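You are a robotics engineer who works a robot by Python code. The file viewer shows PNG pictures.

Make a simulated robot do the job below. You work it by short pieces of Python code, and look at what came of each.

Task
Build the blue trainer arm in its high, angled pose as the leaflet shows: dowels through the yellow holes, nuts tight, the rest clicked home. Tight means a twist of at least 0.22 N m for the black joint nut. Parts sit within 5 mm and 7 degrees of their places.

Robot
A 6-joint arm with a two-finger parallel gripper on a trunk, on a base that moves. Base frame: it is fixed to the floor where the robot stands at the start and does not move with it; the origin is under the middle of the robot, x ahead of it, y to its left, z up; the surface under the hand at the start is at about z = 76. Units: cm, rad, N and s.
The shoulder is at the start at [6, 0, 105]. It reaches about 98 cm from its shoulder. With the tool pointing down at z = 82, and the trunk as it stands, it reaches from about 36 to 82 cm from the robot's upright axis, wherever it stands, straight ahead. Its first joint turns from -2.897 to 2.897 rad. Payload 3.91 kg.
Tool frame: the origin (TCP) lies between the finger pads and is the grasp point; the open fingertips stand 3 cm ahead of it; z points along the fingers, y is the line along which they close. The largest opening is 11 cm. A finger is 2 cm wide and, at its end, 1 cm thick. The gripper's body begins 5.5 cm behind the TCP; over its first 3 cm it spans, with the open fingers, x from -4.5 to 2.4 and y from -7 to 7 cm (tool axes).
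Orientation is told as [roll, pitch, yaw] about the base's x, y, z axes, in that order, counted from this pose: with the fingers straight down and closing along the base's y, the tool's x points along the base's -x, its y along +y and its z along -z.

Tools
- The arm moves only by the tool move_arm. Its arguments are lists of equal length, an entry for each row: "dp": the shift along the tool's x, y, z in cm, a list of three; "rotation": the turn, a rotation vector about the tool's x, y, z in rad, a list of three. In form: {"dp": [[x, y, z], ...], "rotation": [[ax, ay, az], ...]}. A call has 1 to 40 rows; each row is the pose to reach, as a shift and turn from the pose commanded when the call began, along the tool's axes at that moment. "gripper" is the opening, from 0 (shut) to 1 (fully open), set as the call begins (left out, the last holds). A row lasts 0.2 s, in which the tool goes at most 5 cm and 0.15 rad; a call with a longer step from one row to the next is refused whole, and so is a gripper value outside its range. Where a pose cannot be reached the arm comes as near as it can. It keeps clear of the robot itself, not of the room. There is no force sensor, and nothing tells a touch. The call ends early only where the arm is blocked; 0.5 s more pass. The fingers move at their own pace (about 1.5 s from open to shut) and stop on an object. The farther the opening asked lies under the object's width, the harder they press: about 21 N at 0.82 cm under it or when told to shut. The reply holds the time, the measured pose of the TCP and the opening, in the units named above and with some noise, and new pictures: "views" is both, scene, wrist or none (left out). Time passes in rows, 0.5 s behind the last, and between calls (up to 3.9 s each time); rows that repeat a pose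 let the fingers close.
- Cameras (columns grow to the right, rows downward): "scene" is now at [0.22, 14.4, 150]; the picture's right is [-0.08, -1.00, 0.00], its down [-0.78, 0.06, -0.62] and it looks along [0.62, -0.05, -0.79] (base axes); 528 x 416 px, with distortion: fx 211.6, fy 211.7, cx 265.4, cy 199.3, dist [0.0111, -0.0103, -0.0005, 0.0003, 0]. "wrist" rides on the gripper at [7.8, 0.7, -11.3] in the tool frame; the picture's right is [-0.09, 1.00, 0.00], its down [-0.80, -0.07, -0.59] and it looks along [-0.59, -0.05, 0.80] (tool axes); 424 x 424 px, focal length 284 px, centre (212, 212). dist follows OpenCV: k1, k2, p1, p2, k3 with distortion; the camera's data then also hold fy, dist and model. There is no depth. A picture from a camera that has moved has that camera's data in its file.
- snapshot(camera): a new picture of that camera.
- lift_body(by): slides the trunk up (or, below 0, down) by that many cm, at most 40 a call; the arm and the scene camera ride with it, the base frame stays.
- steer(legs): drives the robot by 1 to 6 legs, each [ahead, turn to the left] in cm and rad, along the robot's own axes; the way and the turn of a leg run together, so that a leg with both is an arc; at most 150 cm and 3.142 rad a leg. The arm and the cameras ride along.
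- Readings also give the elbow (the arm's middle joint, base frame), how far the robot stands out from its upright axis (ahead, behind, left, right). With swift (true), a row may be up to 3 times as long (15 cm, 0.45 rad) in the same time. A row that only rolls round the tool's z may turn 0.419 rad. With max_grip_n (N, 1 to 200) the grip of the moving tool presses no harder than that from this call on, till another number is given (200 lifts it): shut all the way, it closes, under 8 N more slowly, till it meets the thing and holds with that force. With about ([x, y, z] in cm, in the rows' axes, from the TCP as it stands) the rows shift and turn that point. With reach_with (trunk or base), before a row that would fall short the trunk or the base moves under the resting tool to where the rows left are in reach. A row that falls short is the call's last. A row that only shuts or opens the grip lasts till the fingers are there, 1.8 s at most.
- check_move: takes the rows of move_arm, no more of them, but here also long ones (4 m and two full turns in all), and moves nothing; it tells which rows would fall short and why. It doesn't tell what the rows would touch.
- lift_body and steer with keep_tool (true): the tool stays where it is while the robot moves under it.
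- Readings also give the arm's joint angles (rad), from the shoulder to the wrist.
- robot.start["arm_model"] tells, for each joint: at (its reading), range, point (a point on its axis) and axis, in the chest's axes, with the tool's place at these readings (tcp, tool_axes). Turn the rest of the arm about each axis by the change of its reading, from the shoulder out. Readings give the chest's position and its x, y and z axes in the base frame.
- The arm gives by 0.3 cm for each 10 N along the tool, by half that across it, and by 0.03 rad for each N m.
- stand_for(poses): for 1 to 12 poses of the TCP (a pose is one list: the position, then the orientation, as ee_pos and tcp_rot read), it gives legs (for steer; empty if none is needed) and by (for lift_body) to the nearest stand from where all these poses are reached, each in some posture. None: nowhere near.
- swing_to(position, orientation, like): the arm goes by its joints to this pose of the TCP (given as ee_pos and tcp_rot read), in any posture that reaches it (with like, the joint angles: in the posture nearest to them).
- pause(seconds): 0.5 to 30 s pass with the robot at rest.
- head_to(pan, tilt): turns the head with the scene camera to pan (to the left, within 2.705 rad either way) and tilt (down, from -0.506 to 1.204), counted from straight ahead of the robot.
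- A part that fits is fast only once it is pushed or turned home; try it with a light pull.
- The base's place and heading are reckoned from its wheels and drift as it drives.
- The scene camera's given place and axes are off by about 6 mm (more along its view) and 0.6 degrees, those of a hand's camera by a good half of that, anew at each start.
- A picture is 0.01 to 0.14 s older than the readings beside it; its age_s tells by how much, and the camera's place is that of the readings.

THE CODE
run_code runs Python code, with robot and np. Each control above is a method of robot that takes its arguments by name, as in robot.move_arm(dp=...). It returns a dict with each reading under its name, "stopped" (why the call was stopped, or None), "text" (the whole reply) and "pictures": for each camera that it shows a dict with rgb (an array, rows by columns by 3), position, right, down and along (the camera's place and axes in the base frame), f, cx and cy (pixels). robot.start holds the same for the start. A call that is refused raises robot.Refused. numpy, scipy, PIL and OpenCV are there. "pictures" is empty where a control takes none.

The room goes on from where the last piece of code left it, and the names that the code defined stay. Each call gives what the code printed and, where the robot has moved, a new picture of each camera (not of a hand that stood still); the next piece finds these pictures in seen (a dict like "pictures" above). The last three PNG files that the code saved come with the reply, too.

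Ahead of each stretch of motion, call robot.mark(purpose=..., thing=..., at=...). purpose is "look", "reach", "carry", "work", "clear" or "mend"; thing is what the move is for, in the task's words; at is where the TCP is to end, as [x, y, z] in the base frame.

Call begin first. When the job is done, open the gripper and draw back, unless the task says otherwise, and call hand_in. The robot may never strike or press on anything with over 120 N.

Request:
begin()

```text
The code runs in /workdir/runs/start0.
t: 0.0
ee_pos: [42.91, -0.72, 110.83]
tcp_rot: [-0.001, 0.001, 0.0]
finger_gap: 10.99
joint angles: [0.019, -0.035, 0.0, 2.086, 0.0, 1.093, -0.019]
elbow: [8.48, -0.05, 144.98]
trunk travel left (down, up): [-47.5, 13.5]
robot x, y, heading: [-0.48, 0.12, -0.001]
stands out: [47.4, 26.0, 26.3, 26.3]
chest position: [-0.01, 0.05, 105.02]
chest axes: [[1.0, 0.0, -0.0001], [0.0, 1.0, 0.0], [0.0001, 0.0, 1.0]]
head pan, tilt: [-0.077, 0.904]
at 0 s; pictures: scene, wrist
```

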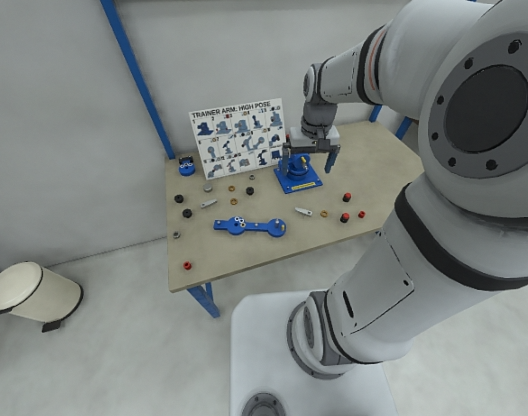

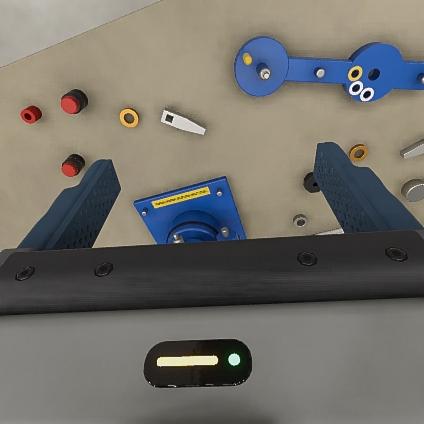

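```python
import numpy as np, cv2, json
from PIL import Image
s=robot.start
print({k:v for k,v in s.items() if k not in('pictures','text')})
for k,p in s['pictures'].items():
    print(k,{a:b for a,b in p.items() if a!='rgb'}, p['rgb'].shape)
def up(img,box,sc,name,interp=Image.LANCZOS):
    im=Image.fromarray(np.asarray(img,dtype=np.uint8)).crop(box)
    im=im.resize((int(im.width*sc),int(im.height*sc)),interp); im.save(name); return im
up(s['pictures']['scene']['rgb'],(180,90,300,190),9,'a.png')
up(s['pictures']['scene']['rgb'],(160,130,400,290),5,'b.png')
up(s['pictures']['wrist']['rgb'],(0,0,424,260),3,'c.png')
```

```text
{'stopped': None, 't': 0.0, 'ee_pos': [42.91, -0.72, 110.83], 'tcp_rot': [-0.001, 0.001, 0.0], 'finger_gap': 10.99, 'joint angles': [0.019, -0.035, 0.0, 2.086, 0.0, 1.093, -0.019], 'elbow': [8.48, -0.05, 144.98], 'trunk travel left (down, up)': [-47.5, 13.5], 'robot x, y, heading': [-0.48, 0.12, -0.001], 'stands out': [47.4, 26.0, 26.3, 26.3], 'chest position': [-0.01, 0.05, 105.02], 'chest axes': [[1.0, 0.0, -0.0001], [0.0, 1.0, 0.0], [0.0001, 0.0, 1.0]], 'head pan, tilt': [-0.077, 0.904], 'arm_model': {'at': [0.0185, -0.0356, 0.0, 2.0848, 0.0, 1.0924, -0.01868], 'range': [[-2.86234, 2.86234], [-1.46608, 2.05949], [0.0, 0.0], [0.03491, 2.56563], [-2.86234, 2.86234], [-2.00713, 2.00713], [-3.00197, 3.00197]], 'point': [[6.0, 0.0, -15.98], [5.99, 0.0, 0.02], [5.57, 0.01, 12.01], [8.34, -0.05, 40.13], [20.59, -0.27, 38.03], [42.93, -0.69, 26.45], [42.93, -0.69, 19.45]], 'axis': [[0.0001, 0.0, -1.0], [0.0186, 0.9998, 0.0], [0.0, 0.0, 0.0], [0.0186, 0.9998, 0.0], [0.8876, -0.0165, -0.4603], [0.0186, 0.9998, 0.0], [0.0001, 0.0, -1.0]], 'slides': [False, False, False, False, False, False, False], 'tcp': [42.93, -0.69, 5.95], 'tool_axes': [[-1.0, 0.0, -0.0001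], [0.0, 1.0, 0.0], [0.0001, 0.0, -1.0]]}}
scene {'position': array([  0.22,  14.4 , 150.  ]), 'right': array([-0.077, -0.997,  0.   ]), 'down': array([-0.7838,  0.0605, -0.6181]), 'along': array([ 0.6163, -0.0476, -0.7861]), 'f': 211.6, 'cx': 265.4, 'cy': 199.3, 'fy': 211.7, 'dist': array([ 0.0111, -0.0103, -0.0005,  0.0003,  0.    ]), 'model': 'radial', 'age_s': 0.024} (416, 528, 3)
wrist {'position': array([ 3.5040e+01, -9.0000e-02,  1.2218e+02]), 'right': array([8.810e-02, 9.961e-01, 2.000e-04]), 'down': array([ 0.8017, -0.071 ,  0.5936]), 'along': array([ 0.5913, -0.052 , -0.8048]), 'f': 284.1, 'cx': 212.0, 'cy': 212.0, 'age_s': 0.039} (424, 424, 3)
at 0 s; pictures: a.png, b.png, c.png
```

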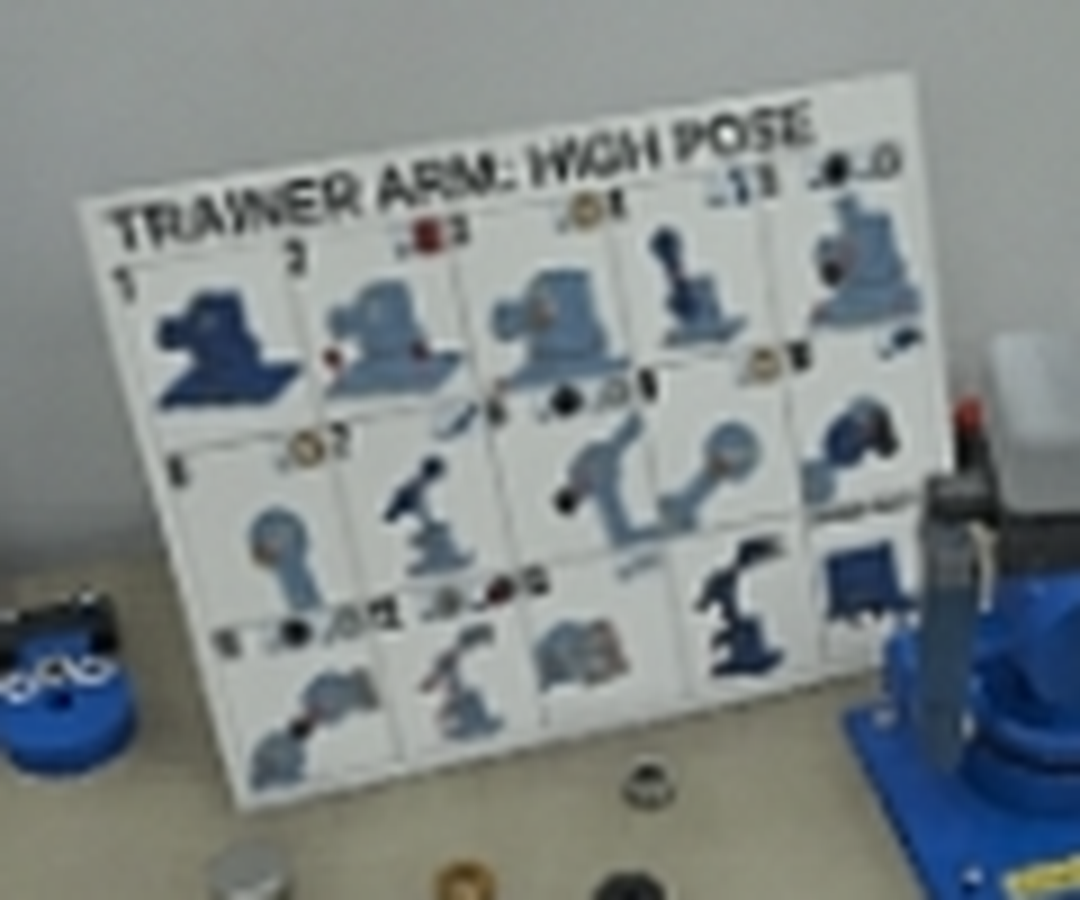

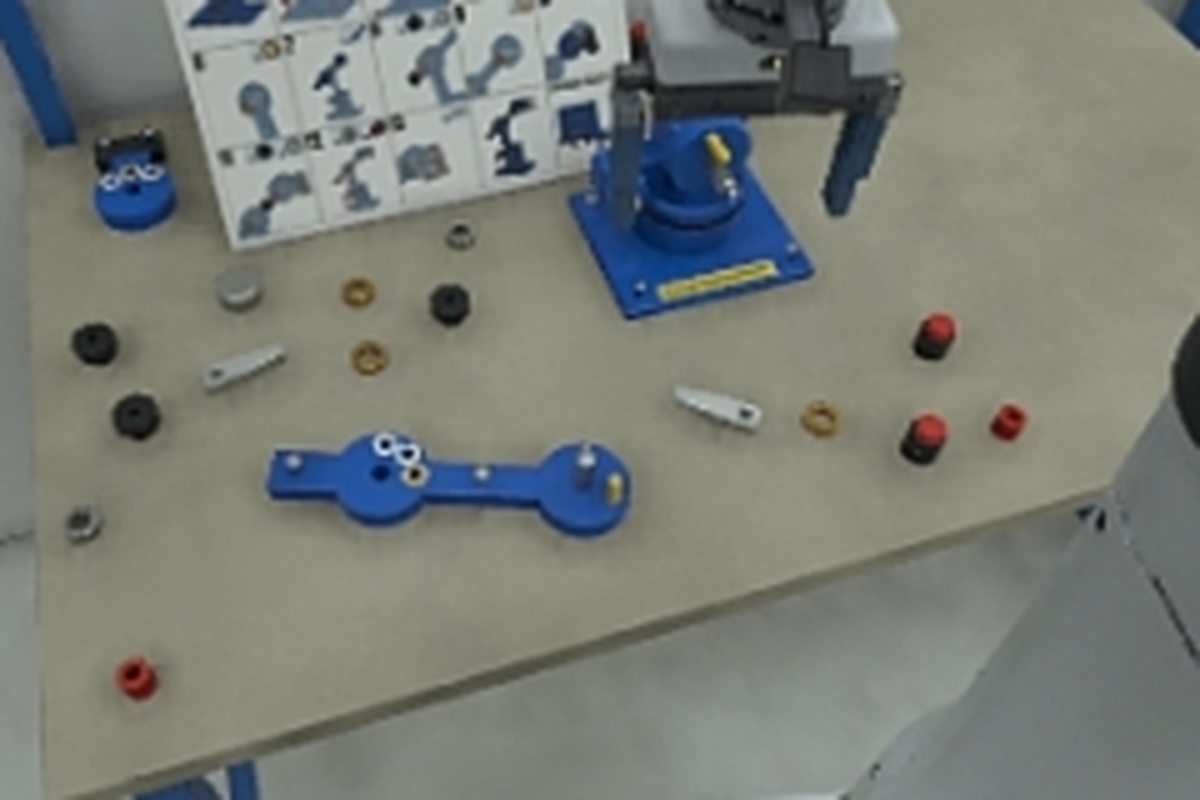

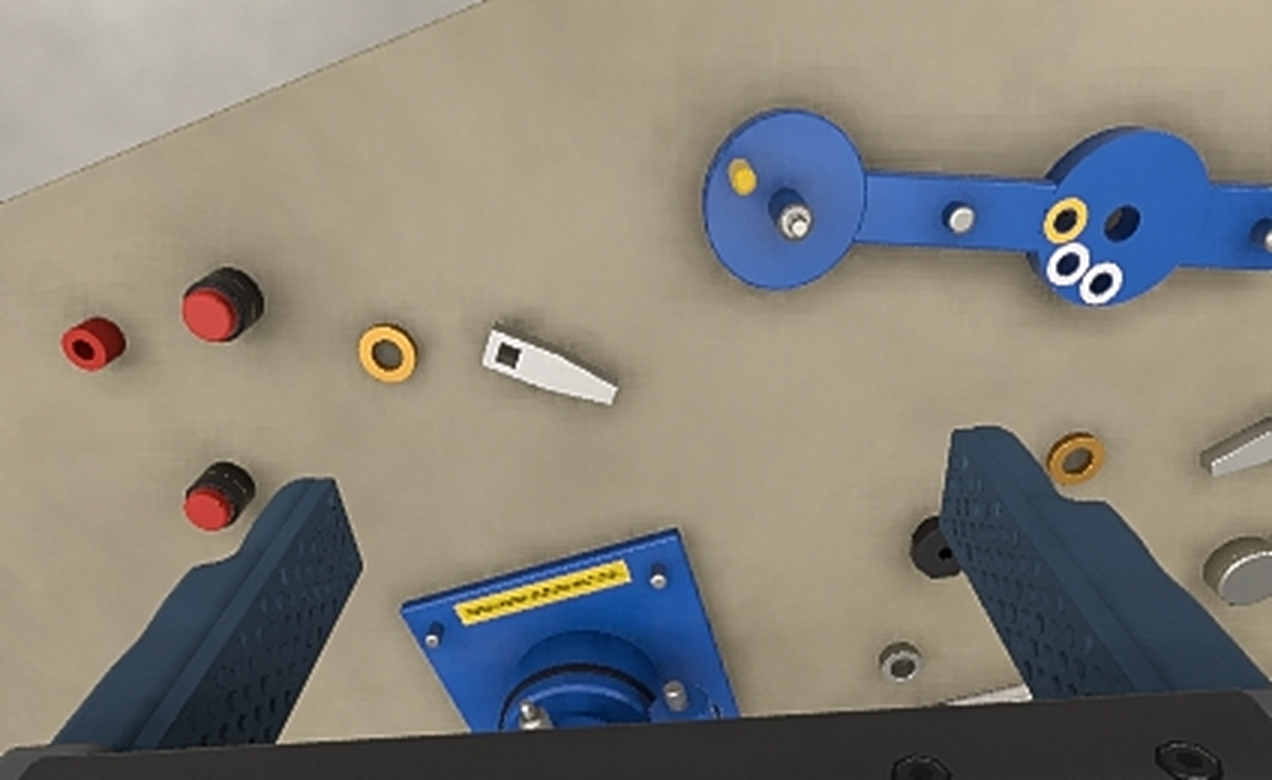

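```python
import time, os
print(os.getcwd(), os.listdir('.'))
from scipy.spatial.transform import Rotation as Rot
np.set_printoptions(precision=3,suppress=True,linewidth=150)
def Kd(p):
    K=np.array([[p['f'],0,p['cx']],[0,p.get('fy',p['f']),p['cy']],[0,0,1.]])
    return K,np.array(p.get('dist',np.zeros(5)),float)
def camR(p): return np.array([p['right'],p['down'],p['along']],float).T
def ray(p,uv):
    K,d=Kd(p)
    n=cv2.undistortPoints(np.array(uv,float).reshape(-1,1,2),K,d).reshape(-1,2)
    v=np.c_[n,np.ones(len(n))]@camR(p).T
    return v/np.linalg.norm(v,axis=1,keepdims=True)
def onz(p,uv,z):
    v=ray(p,uv); o=np.array(p['position'],float)
    t=(z-o[2])/v[:,2]
    return (o+v*t[:,None]).squeeze()
def proj(p,X):
    K,d=Kd(p); X=np.array(X,float).reshape(-1,3)
    c=(X-np.array(p['position']))@camR(p)
    return cv2.projectPoints(c,np.zeros(3),np.zeros(3),K,d)[0].reshape(-1,2).squeeze()
def tri(obs):
    A=np.zeros((3,3));b=np.zeros(3)
    for p,uv in obs:
        v=ray(p,uv)[0];M=np.eye(3)-np.outer(v,v);A+=M;b+=M@np.array(p['position'])
    X=np.linalg.solve(A,b)
    return X,[np.round(proj(p,X)-np.array(uv),1) for p,uv in obs]
S0=s['pictures']['scene'];W0=s['pictures']['wrist']
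for n,uv in dict(tab_fl=(170,291),tab_fr=(381,227),tab_bl=(165,155),leaf_bl=(206.5,180),leaf_br=(280,164),link_hole=(236,224.5),link_pin=(277,227),base_fl=(285.5,193),base_fr=(323,184),head=(187,170),redL=(187,266),redR=(361.5,214.5)).items():
    print(n,onz(S0,uv,76))
print(tri([(S0,(361.5,213.5)),(W0,(28,116))]))
print(tri([(S0,(324,213.5)),(W0,(129,117.5))]))
print(tri([(S0,(285.5,193)),(W0,(226,176))]))
print(tri([(S0,(252,177)),(W0,(300,221))]))
print(tri([(S0,(234,201.5)),(W0,(359,153))]))
up(S0['rgb'],(260,100,440,240),7,'a.png')
```

```text
/workdir/runs/start0 ['now.json', '.link', '.new', 'a.png', '.mark', 'c.png', '.shown', 'printed.txt', 'pics', 'b.png']
tab_fl [22.137 44.414 76.   ]
tab_fr [ 40.508 -35.354  76.   ]
tab_bl [92.148 60.784 76.   ]
leaf_bl [72.117 37.134 76.   ]
leaf_br [80.557  0.705 76.   ]
link_hole [46.16  22.846 76.   ]
link_pin [43.71   6.349 76.   ]
base_fl [61.168  0.512 76.   ]
base_fr [ 65.28 -17.84  76.  ]
head [79.747 47.452 76.   ]
redL [30.263 40.084 76.   ]
redR [ 47.016 -29.713  76.   ]
(array([ 46.508, -29.23 ,  77.91 ]), [array([ 0.9, -0.5]), array([ 2.7, -1.1])])
(array([ 48.944, -14.604,  75.66 ]), [array([ 0.7, -0. ]), array([1.9, 0. ])])
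(array([61.211,  0.356, 75.783]), [array([0.3, 0.2]), array([0.7, 0.5])])
(array([74.239, 15.384, 74.247]), [array([-0. , -0.1]), array([-0.1, -0.3])])
(array([58.682, 23.962, 75.356]), [array([-0.1, -0.2]), array([-0.3, -0.4])])
at 0 s; pictures: a.png
```

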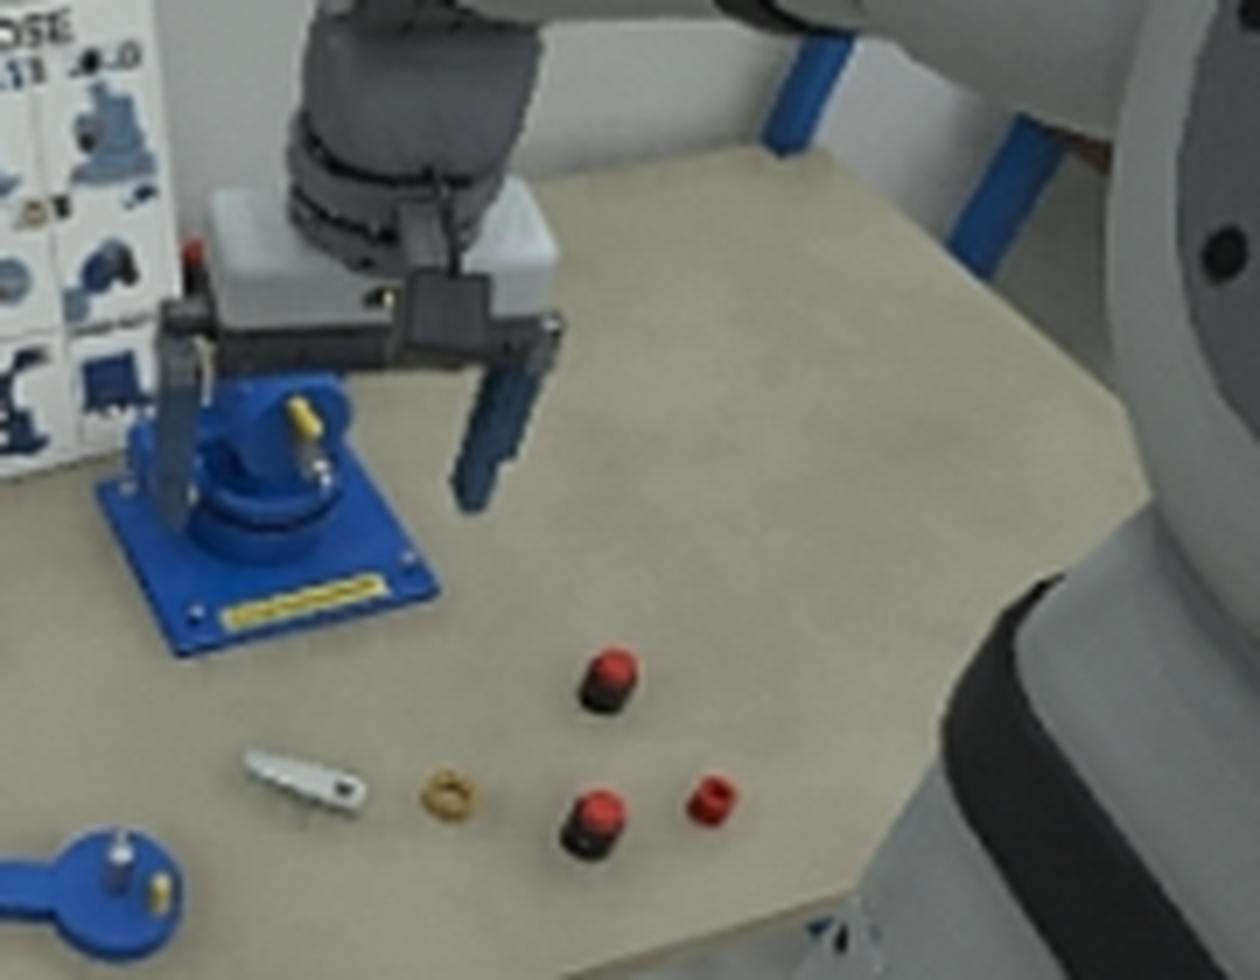

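```python
src=r'''
import numpy as np, cv2, pickle
from PIL import Image
from scipy.spatial.transform import Rotation as Rot, Slerp
R0=np.diag([-1.,1,-1])
def rpy2R(r): return Rot.from_euler('xyz',r).as_matrix()@R0
def R2rpy(R): return Rot.from_matrix(R@R0.T).as_euler('xyz')
def rv(v): return Rot.from_rotvec(np.array(v,float)).as_matrix()
def logR(R): return Rot.from_matrix(R).as_rotvec()
def unit(v): v=np.array(v,float); return v/np.linalg.norm(v)
def frame(z,x):
    z=unit(z); x=np.array(x,float); x=unit(x-z*(x@z)); return np.c_[x,np.cross(z,x),z]
AM=robot.start['arm_model']; JI=[0,1,3,4,5,6]
AT=np.array(AM['at'])[JI]; RNG=np.array(AM['range'])[JI]; PT=np.array(AM['point'])[JI]; AX=np.array([unit(AM['axis'][i]) for i in JI])
TC0=np.array(AM['tcp']); TR0=np.array(AM['tool_axes']).T
u_,_,v_=np.linalg.svd(TR0); TR0=u_@v_
def fk(q,full=False):
    R=np.eye(3);t=np.zeros(3);ax=[];pt=[]
    for i in range(6):
        ax.append(R@AX[i]);pt.append(R@PT[i]+t)
        Ri=rv(AX[i]*(q[i]-AT[i])); ti=PT[i]-Ri@PT[i]
        t=R@ti+t;R=R@Ri
    p=R@TC0+t;Rt=R@TR0
    return (p,Rt,np.array(ax),np.array(pt)) if full else (p,Rt)
def ik(p,R,q0,chest=None,it=60):
    cp,cR=chest if chest is not None else (ST['cp'],ST['cR'])
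    p=cR.T@(np.array(p)-cp);R=cR.T@R;q=np.array(q0,float)
    for k in range(it):
        a,Ra,ax,pt=fk(q,True)
        e=np.r_[(p-a)/30,logR(R@Ra.T)]
        if np.linalg.norm(e)<1e-5:break
        J=np.r_[np.cross(ax,a-pt).T/30,ax.T]
        dq=np.linalg.solve(J.T@J+1e-5*np.eye(6),J.T@e)
        q+=dq*min(1,0.3/np.abs(dq).max())
    return q,np.linalg.norm(e)
def upd(r):
    ST['r']=r; ST['q']=np.array(r['joint angles'])[JI]; ST['mp']=np.array(r['ee_pos'],float); ST['mR']=rpy2R(r['tcp_rot'])
    ST['cp']=np.array(r['chest position'],float); ST['cR']=np.array(r['chest axes'],float).T; ST['gap']=r['finger_gap']
'''
ST={}
exec(src); open('h1.py','w').write(src)
upd(s); ST['p']=ST['mp'].copy(); ST['R']=rpy2R([0,0,0])
print(fk(ST['q'])[0]+ST['cp'])
# leaflet plane
bl=onz(S0,(206.5,180),76);br=onz(S0,(280,164),76)
for z in (95,98,100,102,104):
    a=onz(S0,(188.7,112),z);b=onz(S0,(281.5,98),z);print(z,a,b,np.linalg.norm(a-b),np.linalg.norm(bl-br))
```

```text
[ 42.87   -0.658 110.906]
95 [100.138  44.183  95.   ] [110.461  -2.628  95.   ] 47.93637187428091 37.39459372287243
98 [94.688 42.559 98.   ] [104.448  -1.699  98.   ] 45.32166068113831 37.39459372287243
100 [ 91.054  41.476 100.   ] [100.439  -1.08  100.   ] 43.578519885709916 37.39459372287243
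102 [ 87.421  40.393 102.   ] [ 96.43   -0.461 102.   ] 41.83537909028152 37.39459372287243
104 [ 83.788  39.31  104.   ] [ 92.421   0.158 104.   ] 40.09223829485312 37.39459372287243
at 0 s; pictures: none, as the robot has not moved
```

```python
src=r'''
PICS=[]
CAMP=np.array([7.8,0.7,-11.3])
_W=robot.start['pictures']['wrist']; _Rs=rpy2R(robot.start['tcp_rot'])
CAMR=_Rs.T@camR(_W); u_,_,v_=np.linalg.svd(CAMR); CAMR=u_@v_
CAMP=_Rs.T@(np.array(_W['position'])-np.array(robot.start['ee_pos']))
def vcam(p,R):
    C=R@CAMR
    return dict(position=np.array(p)+R@CAMP,right=C[:,0],down=C[:,1],along=C[:,2],f=284.1,cx=212.,cy=212.)
def keep(r,tag=''):
    out={}
    for k,p in r['pictures'].items():
        p=dict(p);p['cam']=k;p['tag']=tag;p['ee']=np.array(r['ee_pos']) if 'ee_pos' in r else ST['mp'];p['rot']=np.array(r['tcp_rot']) if 'tcp_rot' in r else R2rpy(ST['mR'])
        p['cp']=ST['p'].copy();p['cR']=ST['R'].copy();p['gap']=ST['gap'];p['id']=len(PICS);PICS.append(p);out[k]=p
    return out
def snap(cam='wrist',n=1,tag=''):
    ps=[];ee=[];ro=[]
    for i in range(n):
        r=robot.snapshot(camera=cam);ps.append(r['pictures'][cam])
        if 'ee_pos' in r: ee.append(r['ee_pos']);ro.append(rpy2R(r['tcp_rot']))
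    p=dict(ps[-1]);p['rgb']=np.clip(np.mean([a['rgb'].astype(float) for a in ps],0)+.5,0,255).astype(np.uint8)
    for k in('position','right','down','along'):p[k]=np.mean([a[k] for a in ps],0)
    p['cam']=cam;p['tag']=tag;p['cp']=ST['p'].copy();p['cR']=ST['R'].copy();p['gap']=ST['gap']
    if ee:
        p['ee']=np.mean(ee,0);p['eR']=Rot.from_matrix(np.array(ro)).mean().as_matrix()
    p['id']=len(PICS);PICS.append(p);return p
def smooth_path(wps,v=4.0,w=0.12,blend=4.0,ease=True,start=None):
    # wps: list of (p,R); rounded corners, eased ends; returns rows (p,R)
    P=[start if start is not None else (ST['p'],ST['R'])]+[(np.array(a,float),b) for a,b in wps]
    L=[max(np.linalg.norm(P[i+1][0]-P[i][0])/v,np.linalg.norm(logR(P[i][1].T@P[i+1][1]))/w,1e-6) for i in range(len(P)-1)]
    S=np.r_[0,np.cumsum(L)];T=S[-1]
    def at(t):
        t=min(max(t,0),T);i=min(np.searchsorted(S,t,side='right')-1,len(L)-1);f=(t-S[i])/L[i]
        return P[i][0]+f*(P[i+1][0]-P[i][0]),P[i][1]@rv(f*logR(P[i][1].T@P[i+1][1]))
    def atb(t):
        for i in range(1,len(S)-1):
            h=min(blend/v,L[i-1]*.45,L[i]*.45)
            if abs(t-S[i])<h:
                f=(t-S[i]+h)/(2*h);a=at(S[i]-h);b=P[i];c=at(S[i]+h)
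                p=(1-f)**2*a[0]+2*f*(1-f)*b[0]+f*f*c[0]
                R=b[1]@rv((1-f)**2*logR(b[1].T@a[1])+f*f*logR(b[1].T@c[1]))
                return p,R
        return at(t)
    n=max(1,int(np.ceil(T)))
    if ease and T>1.5:
        for n in range(int(np.ceil(T)),999):
            sp=np.array([min(1,(k+1)/2.5,(n-k)/3.) for k in range(n)])
            if sp.sum()>=T:break
        ts=np.cumsum(sp)/sp.sum()*T
    else: ts=np.arange(1,n+1)/n*T
    return [atb(t) for t in ts]
def rel(rows):
    return [list(map(float,ST['R'].T@(p-ST['p']))) for p,R in rows],[list(map(float,logR(ST['R'].T@R))) for p,R in rows]
def sim(rows,q=None,chest=None,show=False):
    q=ST['q'].copy() if q is None else np.array(q);Q=[q];E=0
    for p,R in rows:
        q,e=ik(p,R,q,chest);Q.append(q);E=max(E,e)
    Q=np.array(Q);mg=np.minimum(Q-RNG[:,0],RNG[:,1]-Q).min(0)
    if show:print(Q)
    return dict(n=len(rows),err=round(E,4),qend=Q[-1],maxstep=np.abs(np.diff(Q,axis=0)).max(0),margin=mg,minJ6=np.abs(Q[:,4]).min().round(2))
def run(rows,gripper=None,views=None,quiet=False,**kw):
    r=None
    for i in range(0,len(rows),40):
        ch=rows[i:i+40];dp,ro=rel(ch);a=dict(dp=dp,rotation=ro,**kw)
        if gripper is not None and i==0:a['gripper']=float(gripper)
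        if views and i+40>=len(rows):a['views']=views
        r=robot.move_arm(**a);upd(r)
        if r['stopped']:
            print('STOPPED',r['text']);ST['p']=ST['mp'].copy();ST['R']=ST['mR'].copy();break
        ST['p']=np.array(ch[-1][0],float);ST['R']=ch[-1][1].copy()
    r['pics']=keep(r)
    if not quiet:status()
    return r
def status():
    print('t',ST['r']['t'],'tcp',ST['mp'],'err(tool)',ST['R'].T@(ST['mp']-ST['p']),'rerr',logR(ST['R'].T@ST['mR']),'gap',ST['gap'],'q',ST['q'])
def go(wps,gripper=None,views=None,v=4.0,w=0.12,blend=4.0,hold=0,quiet=False,**kw):
    rows=smooth_path(wps,v,w,blend);rows+= [rows[-1]]*hold
    return run(rows,gripper,views,quiet,**kw)
def mark(purpose,thing,at): robot.mark(purpose=purpose,thing=thing,at=[round(float(a),1) for a in at])
def tilt(th,yaw,roll=0): return rv([0,0,yaw])@rv([0,-th,0])@R0@rv([0,0,roll])
def show(p,name,box=None,sc=3,rot=False,pts=None,grid=0,gam=1):
    im=p['rgb'] if isinstance(p,dict) else p
    h,w=im.shape[:2];box=box or (0,0,w,h);x0,y0,x1,y1=[int(round(b)) for b in box]
    if gam!=1: im=(255*(im/255.)**gam).astype(np.uint8)
    a=np.array(Image.fromarray(im).crop((x0,y0,x1,y1)).resize((int((x1-x0)*sc),int((y1-y0)*sc)),Image.BICUBIC))
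    f=lambda u,v:(int(round((u-x0+.5)*sc-.5)),int(round((v-y0+.5)*sc-.5)))
    if grid:
        for u in range((x0//grid+1)*grid,x1,grid):
            X=f(u,0)[0];cv2.line(a,(X,0),(X,8),(255,255,0),1);cv2.putText(a,str(u),(X-12,20),0,.4,(255,255,0),1)
            for v in range((y0//grid+1)*grid,y1,grid):cv2.circle(a,f(u,v),1,(255,0,255),-1)
        for v in range((y0//grid+1)*grid,y1,grid):
            Y=f(0,v)[1];cv2.line(a,(0,Y),(8,Y),(255,255,0),1);cv2.putText(a,str(v),(10,Y+4),0,.4,(255,255,0),1)
    if pts is not None:
        for u,v in np.array(pts).reshape(-1,2):
            if np.isfinite(u+v) and abs(u)+abs(v)<1e4:cv2.circle(a,f(u,v),1,(0,255,0),-1)
    if rot:a=a[::-1,::-1]
    if name:Image.fromarray(np.ascontiguousarray(a)).save(name)
    return a
def rect(p,o,ex,ey,wd,ht,sc,name=None):
    # view of the plane o+u*ex+v*ey, u right, v down
    u,v=np.meshgrid((np.arange(int(wd*sc))+.5)/sc,(np.arange(int(ht*sc))+.5)/sc)
    X=np.array(o)+u[...,None]*np.array(ex)+v[...,None]*np.array(ey)
    c=(X-np.array(p['position']))@camR(p);x=c[...,0]/c[...,2];y=c[...,1]/c[...,2]
    K,d=Kd(p);r2=x*x+y*y;k=1+d[0]*r2+d[1]*r2*r2
    xd=x*k+2*d[2]*x*y+d[3]*(r2+2*x*x);yd=y*k+d[2]*(r2+2*y*y)+2*d[3]*x*y
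    a=cv2.remap(p['rgb'],(K[0,0]*xd+K[0,2]).astype(np.float32),(K[1,1]*yd+K[1,2]).astype(np.float32),cv2.INTER_CUBIC)
    if name:Image.fromarray(a).save(name)
    return a
'''
exec(src); open('h2.py','w').write(src)
print(CAMP,CAMR)
tl=onz(S0,(188.7,112),107);tr=onz(S0,(281.5,98),107);print(tl,tr)
LC=np.array([tl,tr,br,bl])
for th,p in [(35,(64,17,104)),(40,(64,17,102)),(40,(66,17,106)),(40,(64,17,92))]:
    R=tilt(np.radians(th),0.26);c=vcam(p,R)
    print(th,p,c['position'],proj(c,LC).round(0).tolist(),sim(smooth_path([(p,R)])))
r=robot.snapshot(camera='scene');print({k:v for k,v in r.items() if k!='pictures'})
```

```text
[  7.881   0.619 -11.343] [[-0.088 -0.801 -0.592]
 [ 0.996 -0.072 -0.051]
 [-0.001 -0.594  0.804]]
[ 78.338  37.685 107.   ] [ 86.408   1.087 107.   ]
35 (64, 17, 104) [ 51.315  14.266 108.771] [[380.0, 281.0], [30.0, 300.0], [46.0, 35.0], [352.0, 12.0]] {'n': 9, 'err': np.float64(0.0), 'qend': array([-0.29 ,  0.358,  1.894, -0.063,  0.279,  0.085]), 'maxstep': array([0.052, 0.064, 0.037, 0.022, 0.115, 0.015]), 'margin': array([2.572, 1.431, 0.48 , 2.799, 0.914, 2.917]), 'minJ6': np.float64(0.28)}
40 (64, 17, 102) [ 50.96   14.171 105.623] [[379.0, 284.0], [32.0, 305.0], [32.0, 24.0], [362.0, -2.0]] {'n': 10, 'err': np.float64(0.0), 'qend': array([-0.291,  0.375,  1.97 , -0.2  ,  0.101,  0.223]), 'maxstep': array([0.047, 0.063, 0.026, 0.072, 0.124, 0.068]), 'margin': array([2.571, 1.431, 0.479, 2.662, 0.914, 2.779]), 'minJ6': np.float64(0.1)}
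40 (66, 17, 106) [ 52.96   14.171 109.623] [[386.0, 245.0], [27.0, 266.0], [28.0, -21.0], [368.0, -49.0]] {'n': 10, 'err': np.float64(0.0), 'qend': array([-0.28 ,  0.357,  1.867, -0.057,  0.22 ,  0.071]), 'maxstep': array([0.046, 0.058, 0.036, 0.021, 0.109, 0.013]), 'margin': array([2.583, 1.431, 0.48 , 2.805, 0.914, 2.931]), 'minJ6': np.float64(0.22)}
40 (64, 17, 92) [50.96  14.171 95.623] [[399.0, 389.0], [22.0, 409.0], [23.0, 101.0], [380.0, 75.0]] {'n': 11, 'err': np.float64(0.0), 'qend': array([-0.291,  0.557,  2.023,  0.147, -0.137, -0.122]), 'maxstep': array([0.042, 0.081, 0.03 , 0.783, 0.138, 0.789]), 'margin': array([2.571, 1.431, 0.435, 2.14 , 0.914, 2.313]), 'minJ6': np.float64(0.02)}
{'stopped': None, 'text': 'taken', 'taken': ''}
at 0 s; pictures: none, as the robot has not moved
```

```python
p=(67.5,17.5,105.5);R=tilt(np.radians(40),0.28)
mark('look','leaflet',p)
r=go([(p,R)])
W1=snap('wrist',4,'leaf1');S1=snap('scene',4,'leaf1')
ex=unit(br-bl);ey=unit((bl+br-tl-tr));ey=unit(ey-ex*(ey@ex))
rect(W1,tl-ex*1-ey*1,ex,ey,40,34,32,'a.png')
show(S1,'b.png',(150,80,430,300),4.5);
```

```text
t 2.5 tcp [ 67.61  17.58 105.66] err(tool) [-0.201  0.046 -0.04 ] rerr [ 0.001 -0.001 -0.004] gap 10.99 q [-0.278  0.396  1.815  0.003  0.232 -0.007]
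at 2 s; pictures: scene, wrist, a.png, b.png
```

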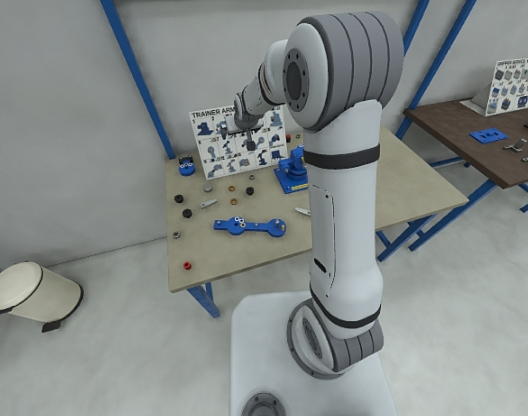

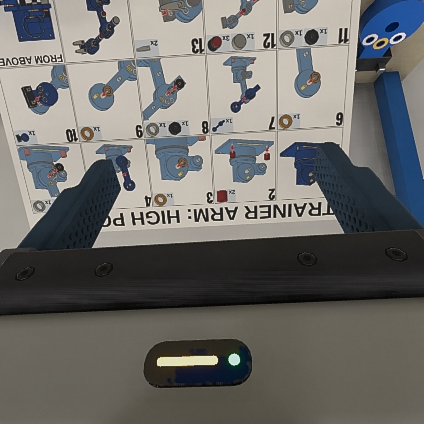

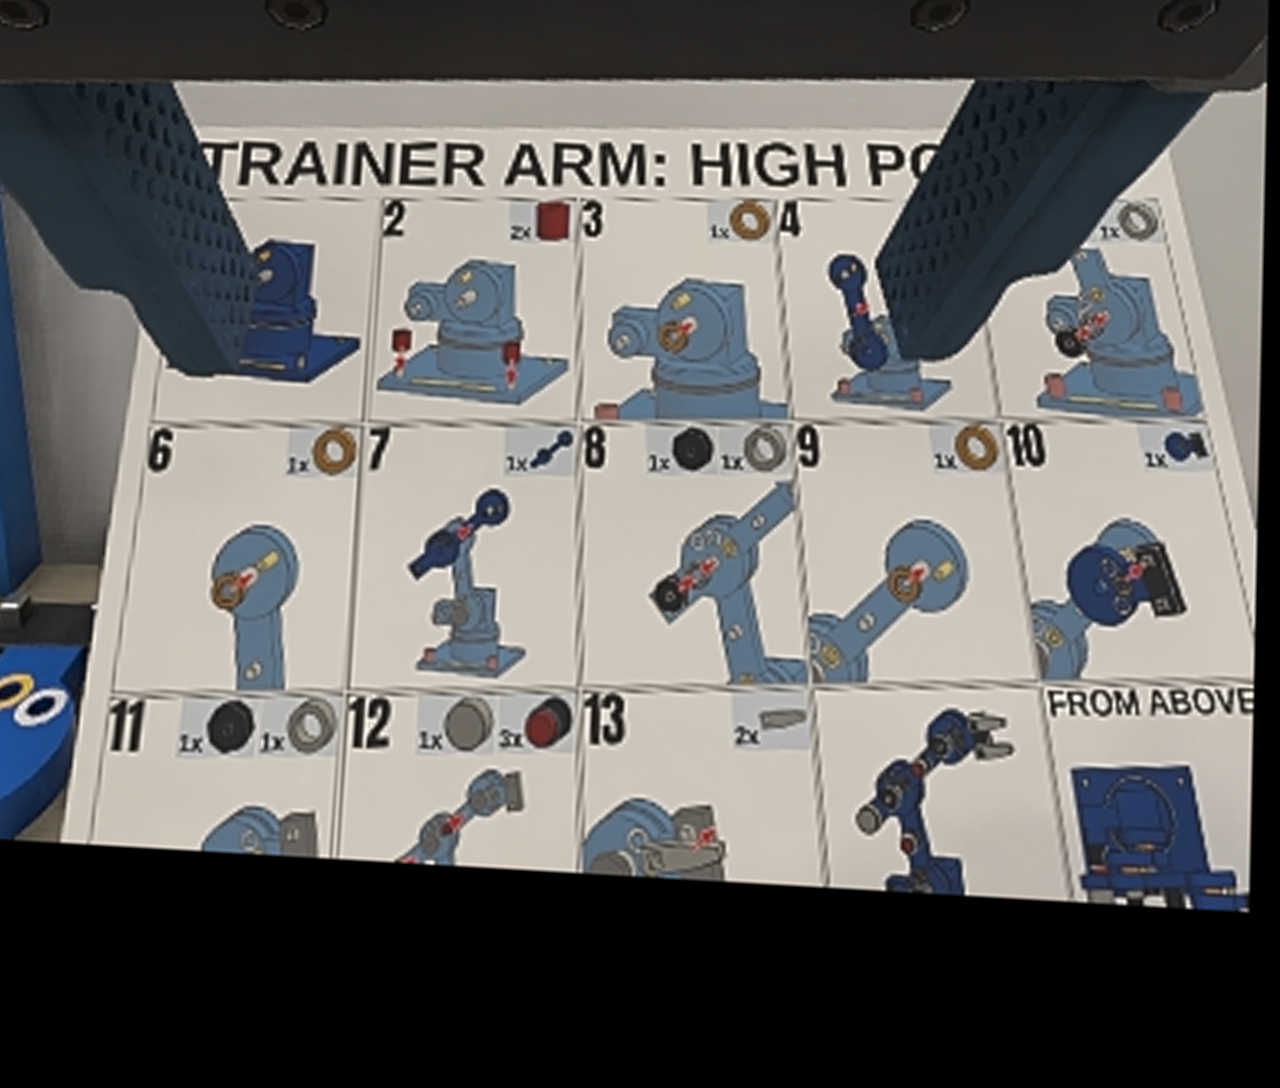

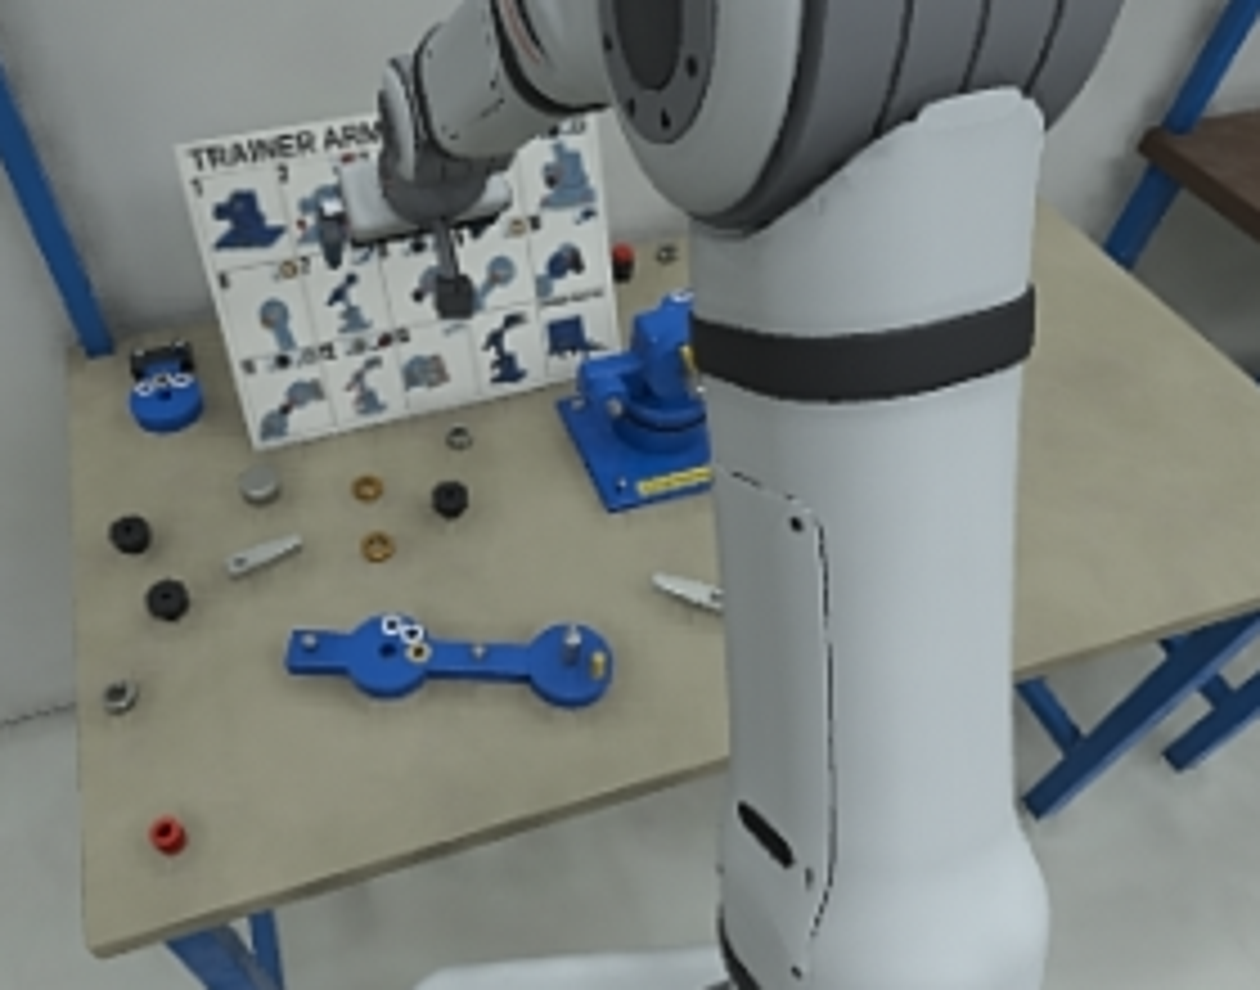

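```python
print(tri([(S0,(281.5,98)),(W1,(21,234))]))
show(W1,'a.png',(0,0,424,240),3.5,rot=True,gam=.8);
show(W1,'b.png',(190,0,380,130),7,rot=True,gam=.8);
show(W1,'c.png',(0,0,215,150),6.5,rot=True,gam=.8);
for n,uv in dict(motor3=(288.5,140),ring3=(298,136.5),hole=(301,146)).items(): print(n,onz(S1,uv,76.5))
```

```text
(array([ 93.924,  -0.546, 102.811]), [array([1. , 0.9]), array([4.4, 2.8])])
motor3 [99.358 -6.361 76.5  ]
ring3 [102.178 -12.276  76.5  ]
hole [ 93.494 -12.44   76.5  ]
at 2 s; pictures: a.png, b.png, c.png
```

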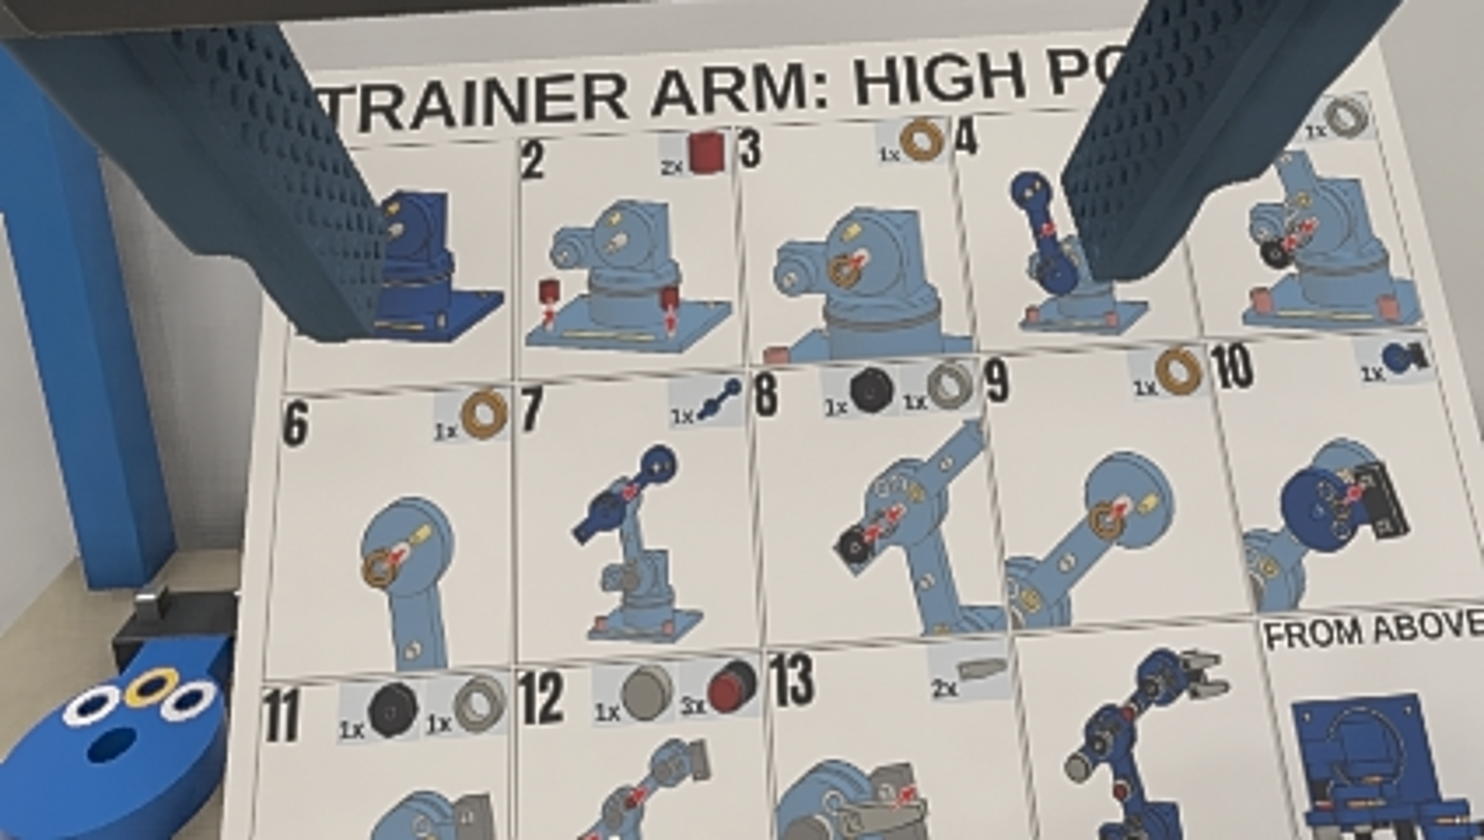

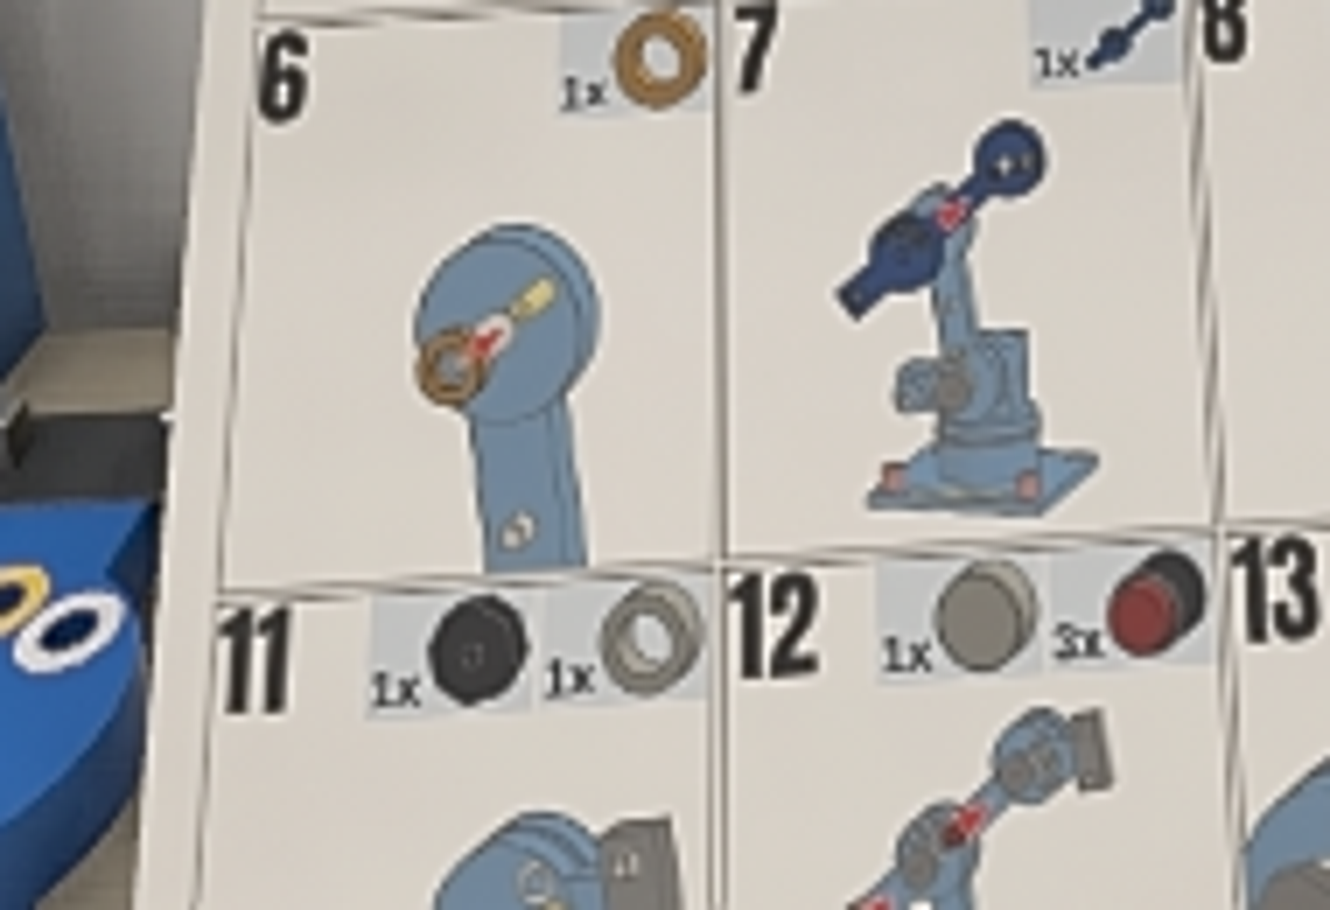

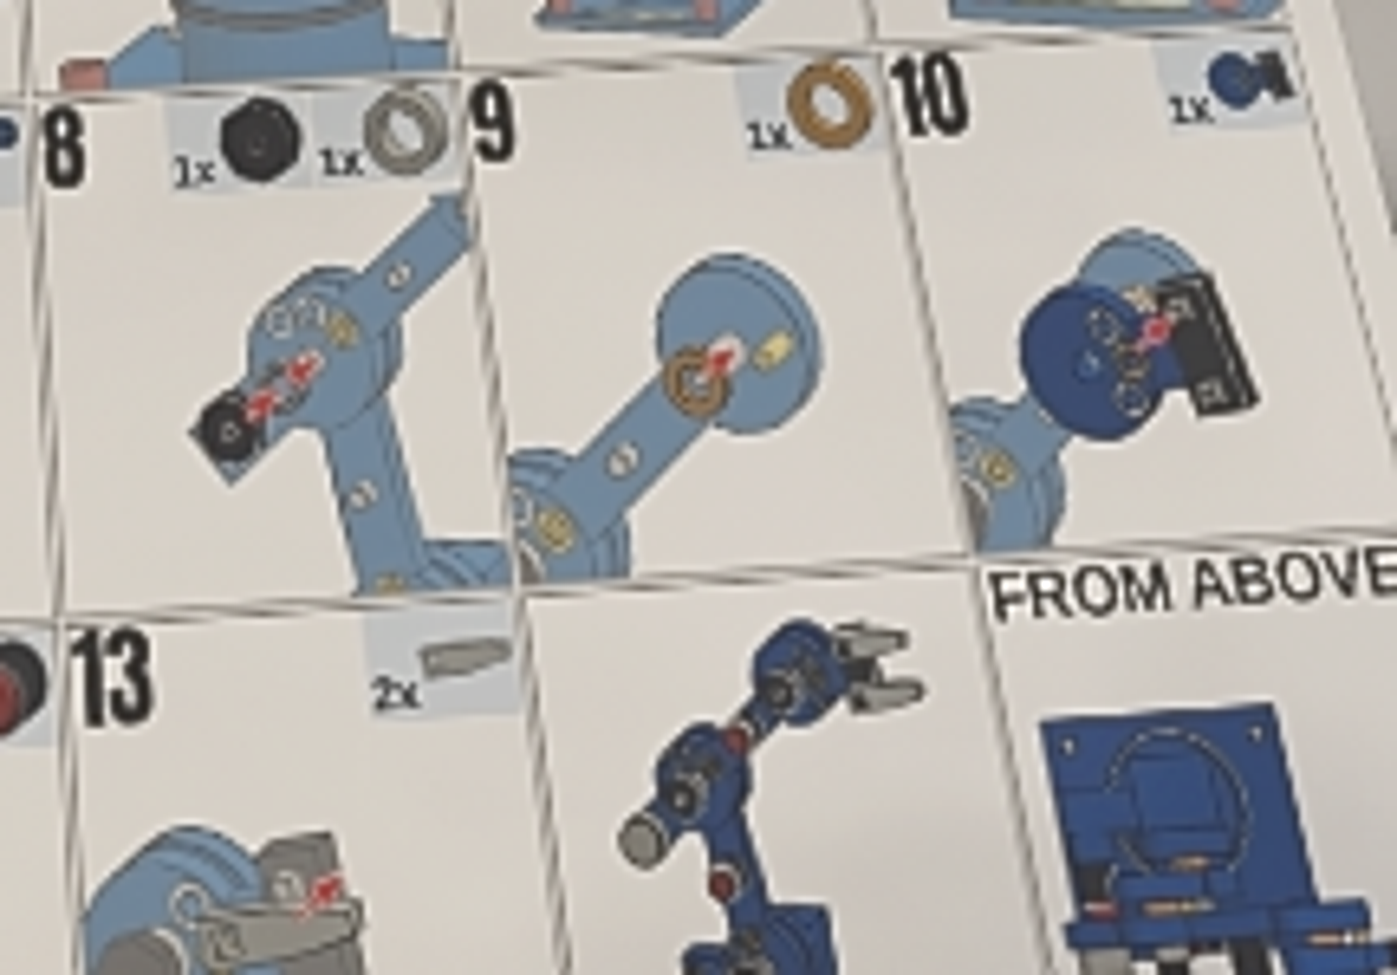

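```python
show(S1,'a.png',(160,220,440,416),4.5,grid=20)
for z in (60,70,75,80,85,89):
    print(z,onz(S1,(322,338),z),onz(S1,(270,293),z),onz(S1,(231,380),z))
show(S0,'b.png',(180,90,300,190),9,grid=10);
```

```text
60 [ 6.523 -6.312 60.   ] [23.    10.796 60.   ] [-2.481 25.784 60.   ]
70 [ 5.824 -4.01  70.   ] [20.47  11.197 70.   ] [-2.18 24.52 70.  ]
75 [ 5.474 -2.858 75.   ] [19.205 11.398 75.   ] [-2.03  23.888 75.   ]
80 [ 5.125 -1.707 80.   ] [17.94  11.599 80.   ] [-1.879 23.256 80.   ]
85 [ 4.775 -0.556 85.   ] [16.675 11.8   85.   ] [-1.728 22.625 85.   ]
89 [ 4.495  0.365 89.   ] [15.663 11.96  89.   ] [-1.608 22.119 89.   ]
at 2 s; pictures: a.png, b.png
```

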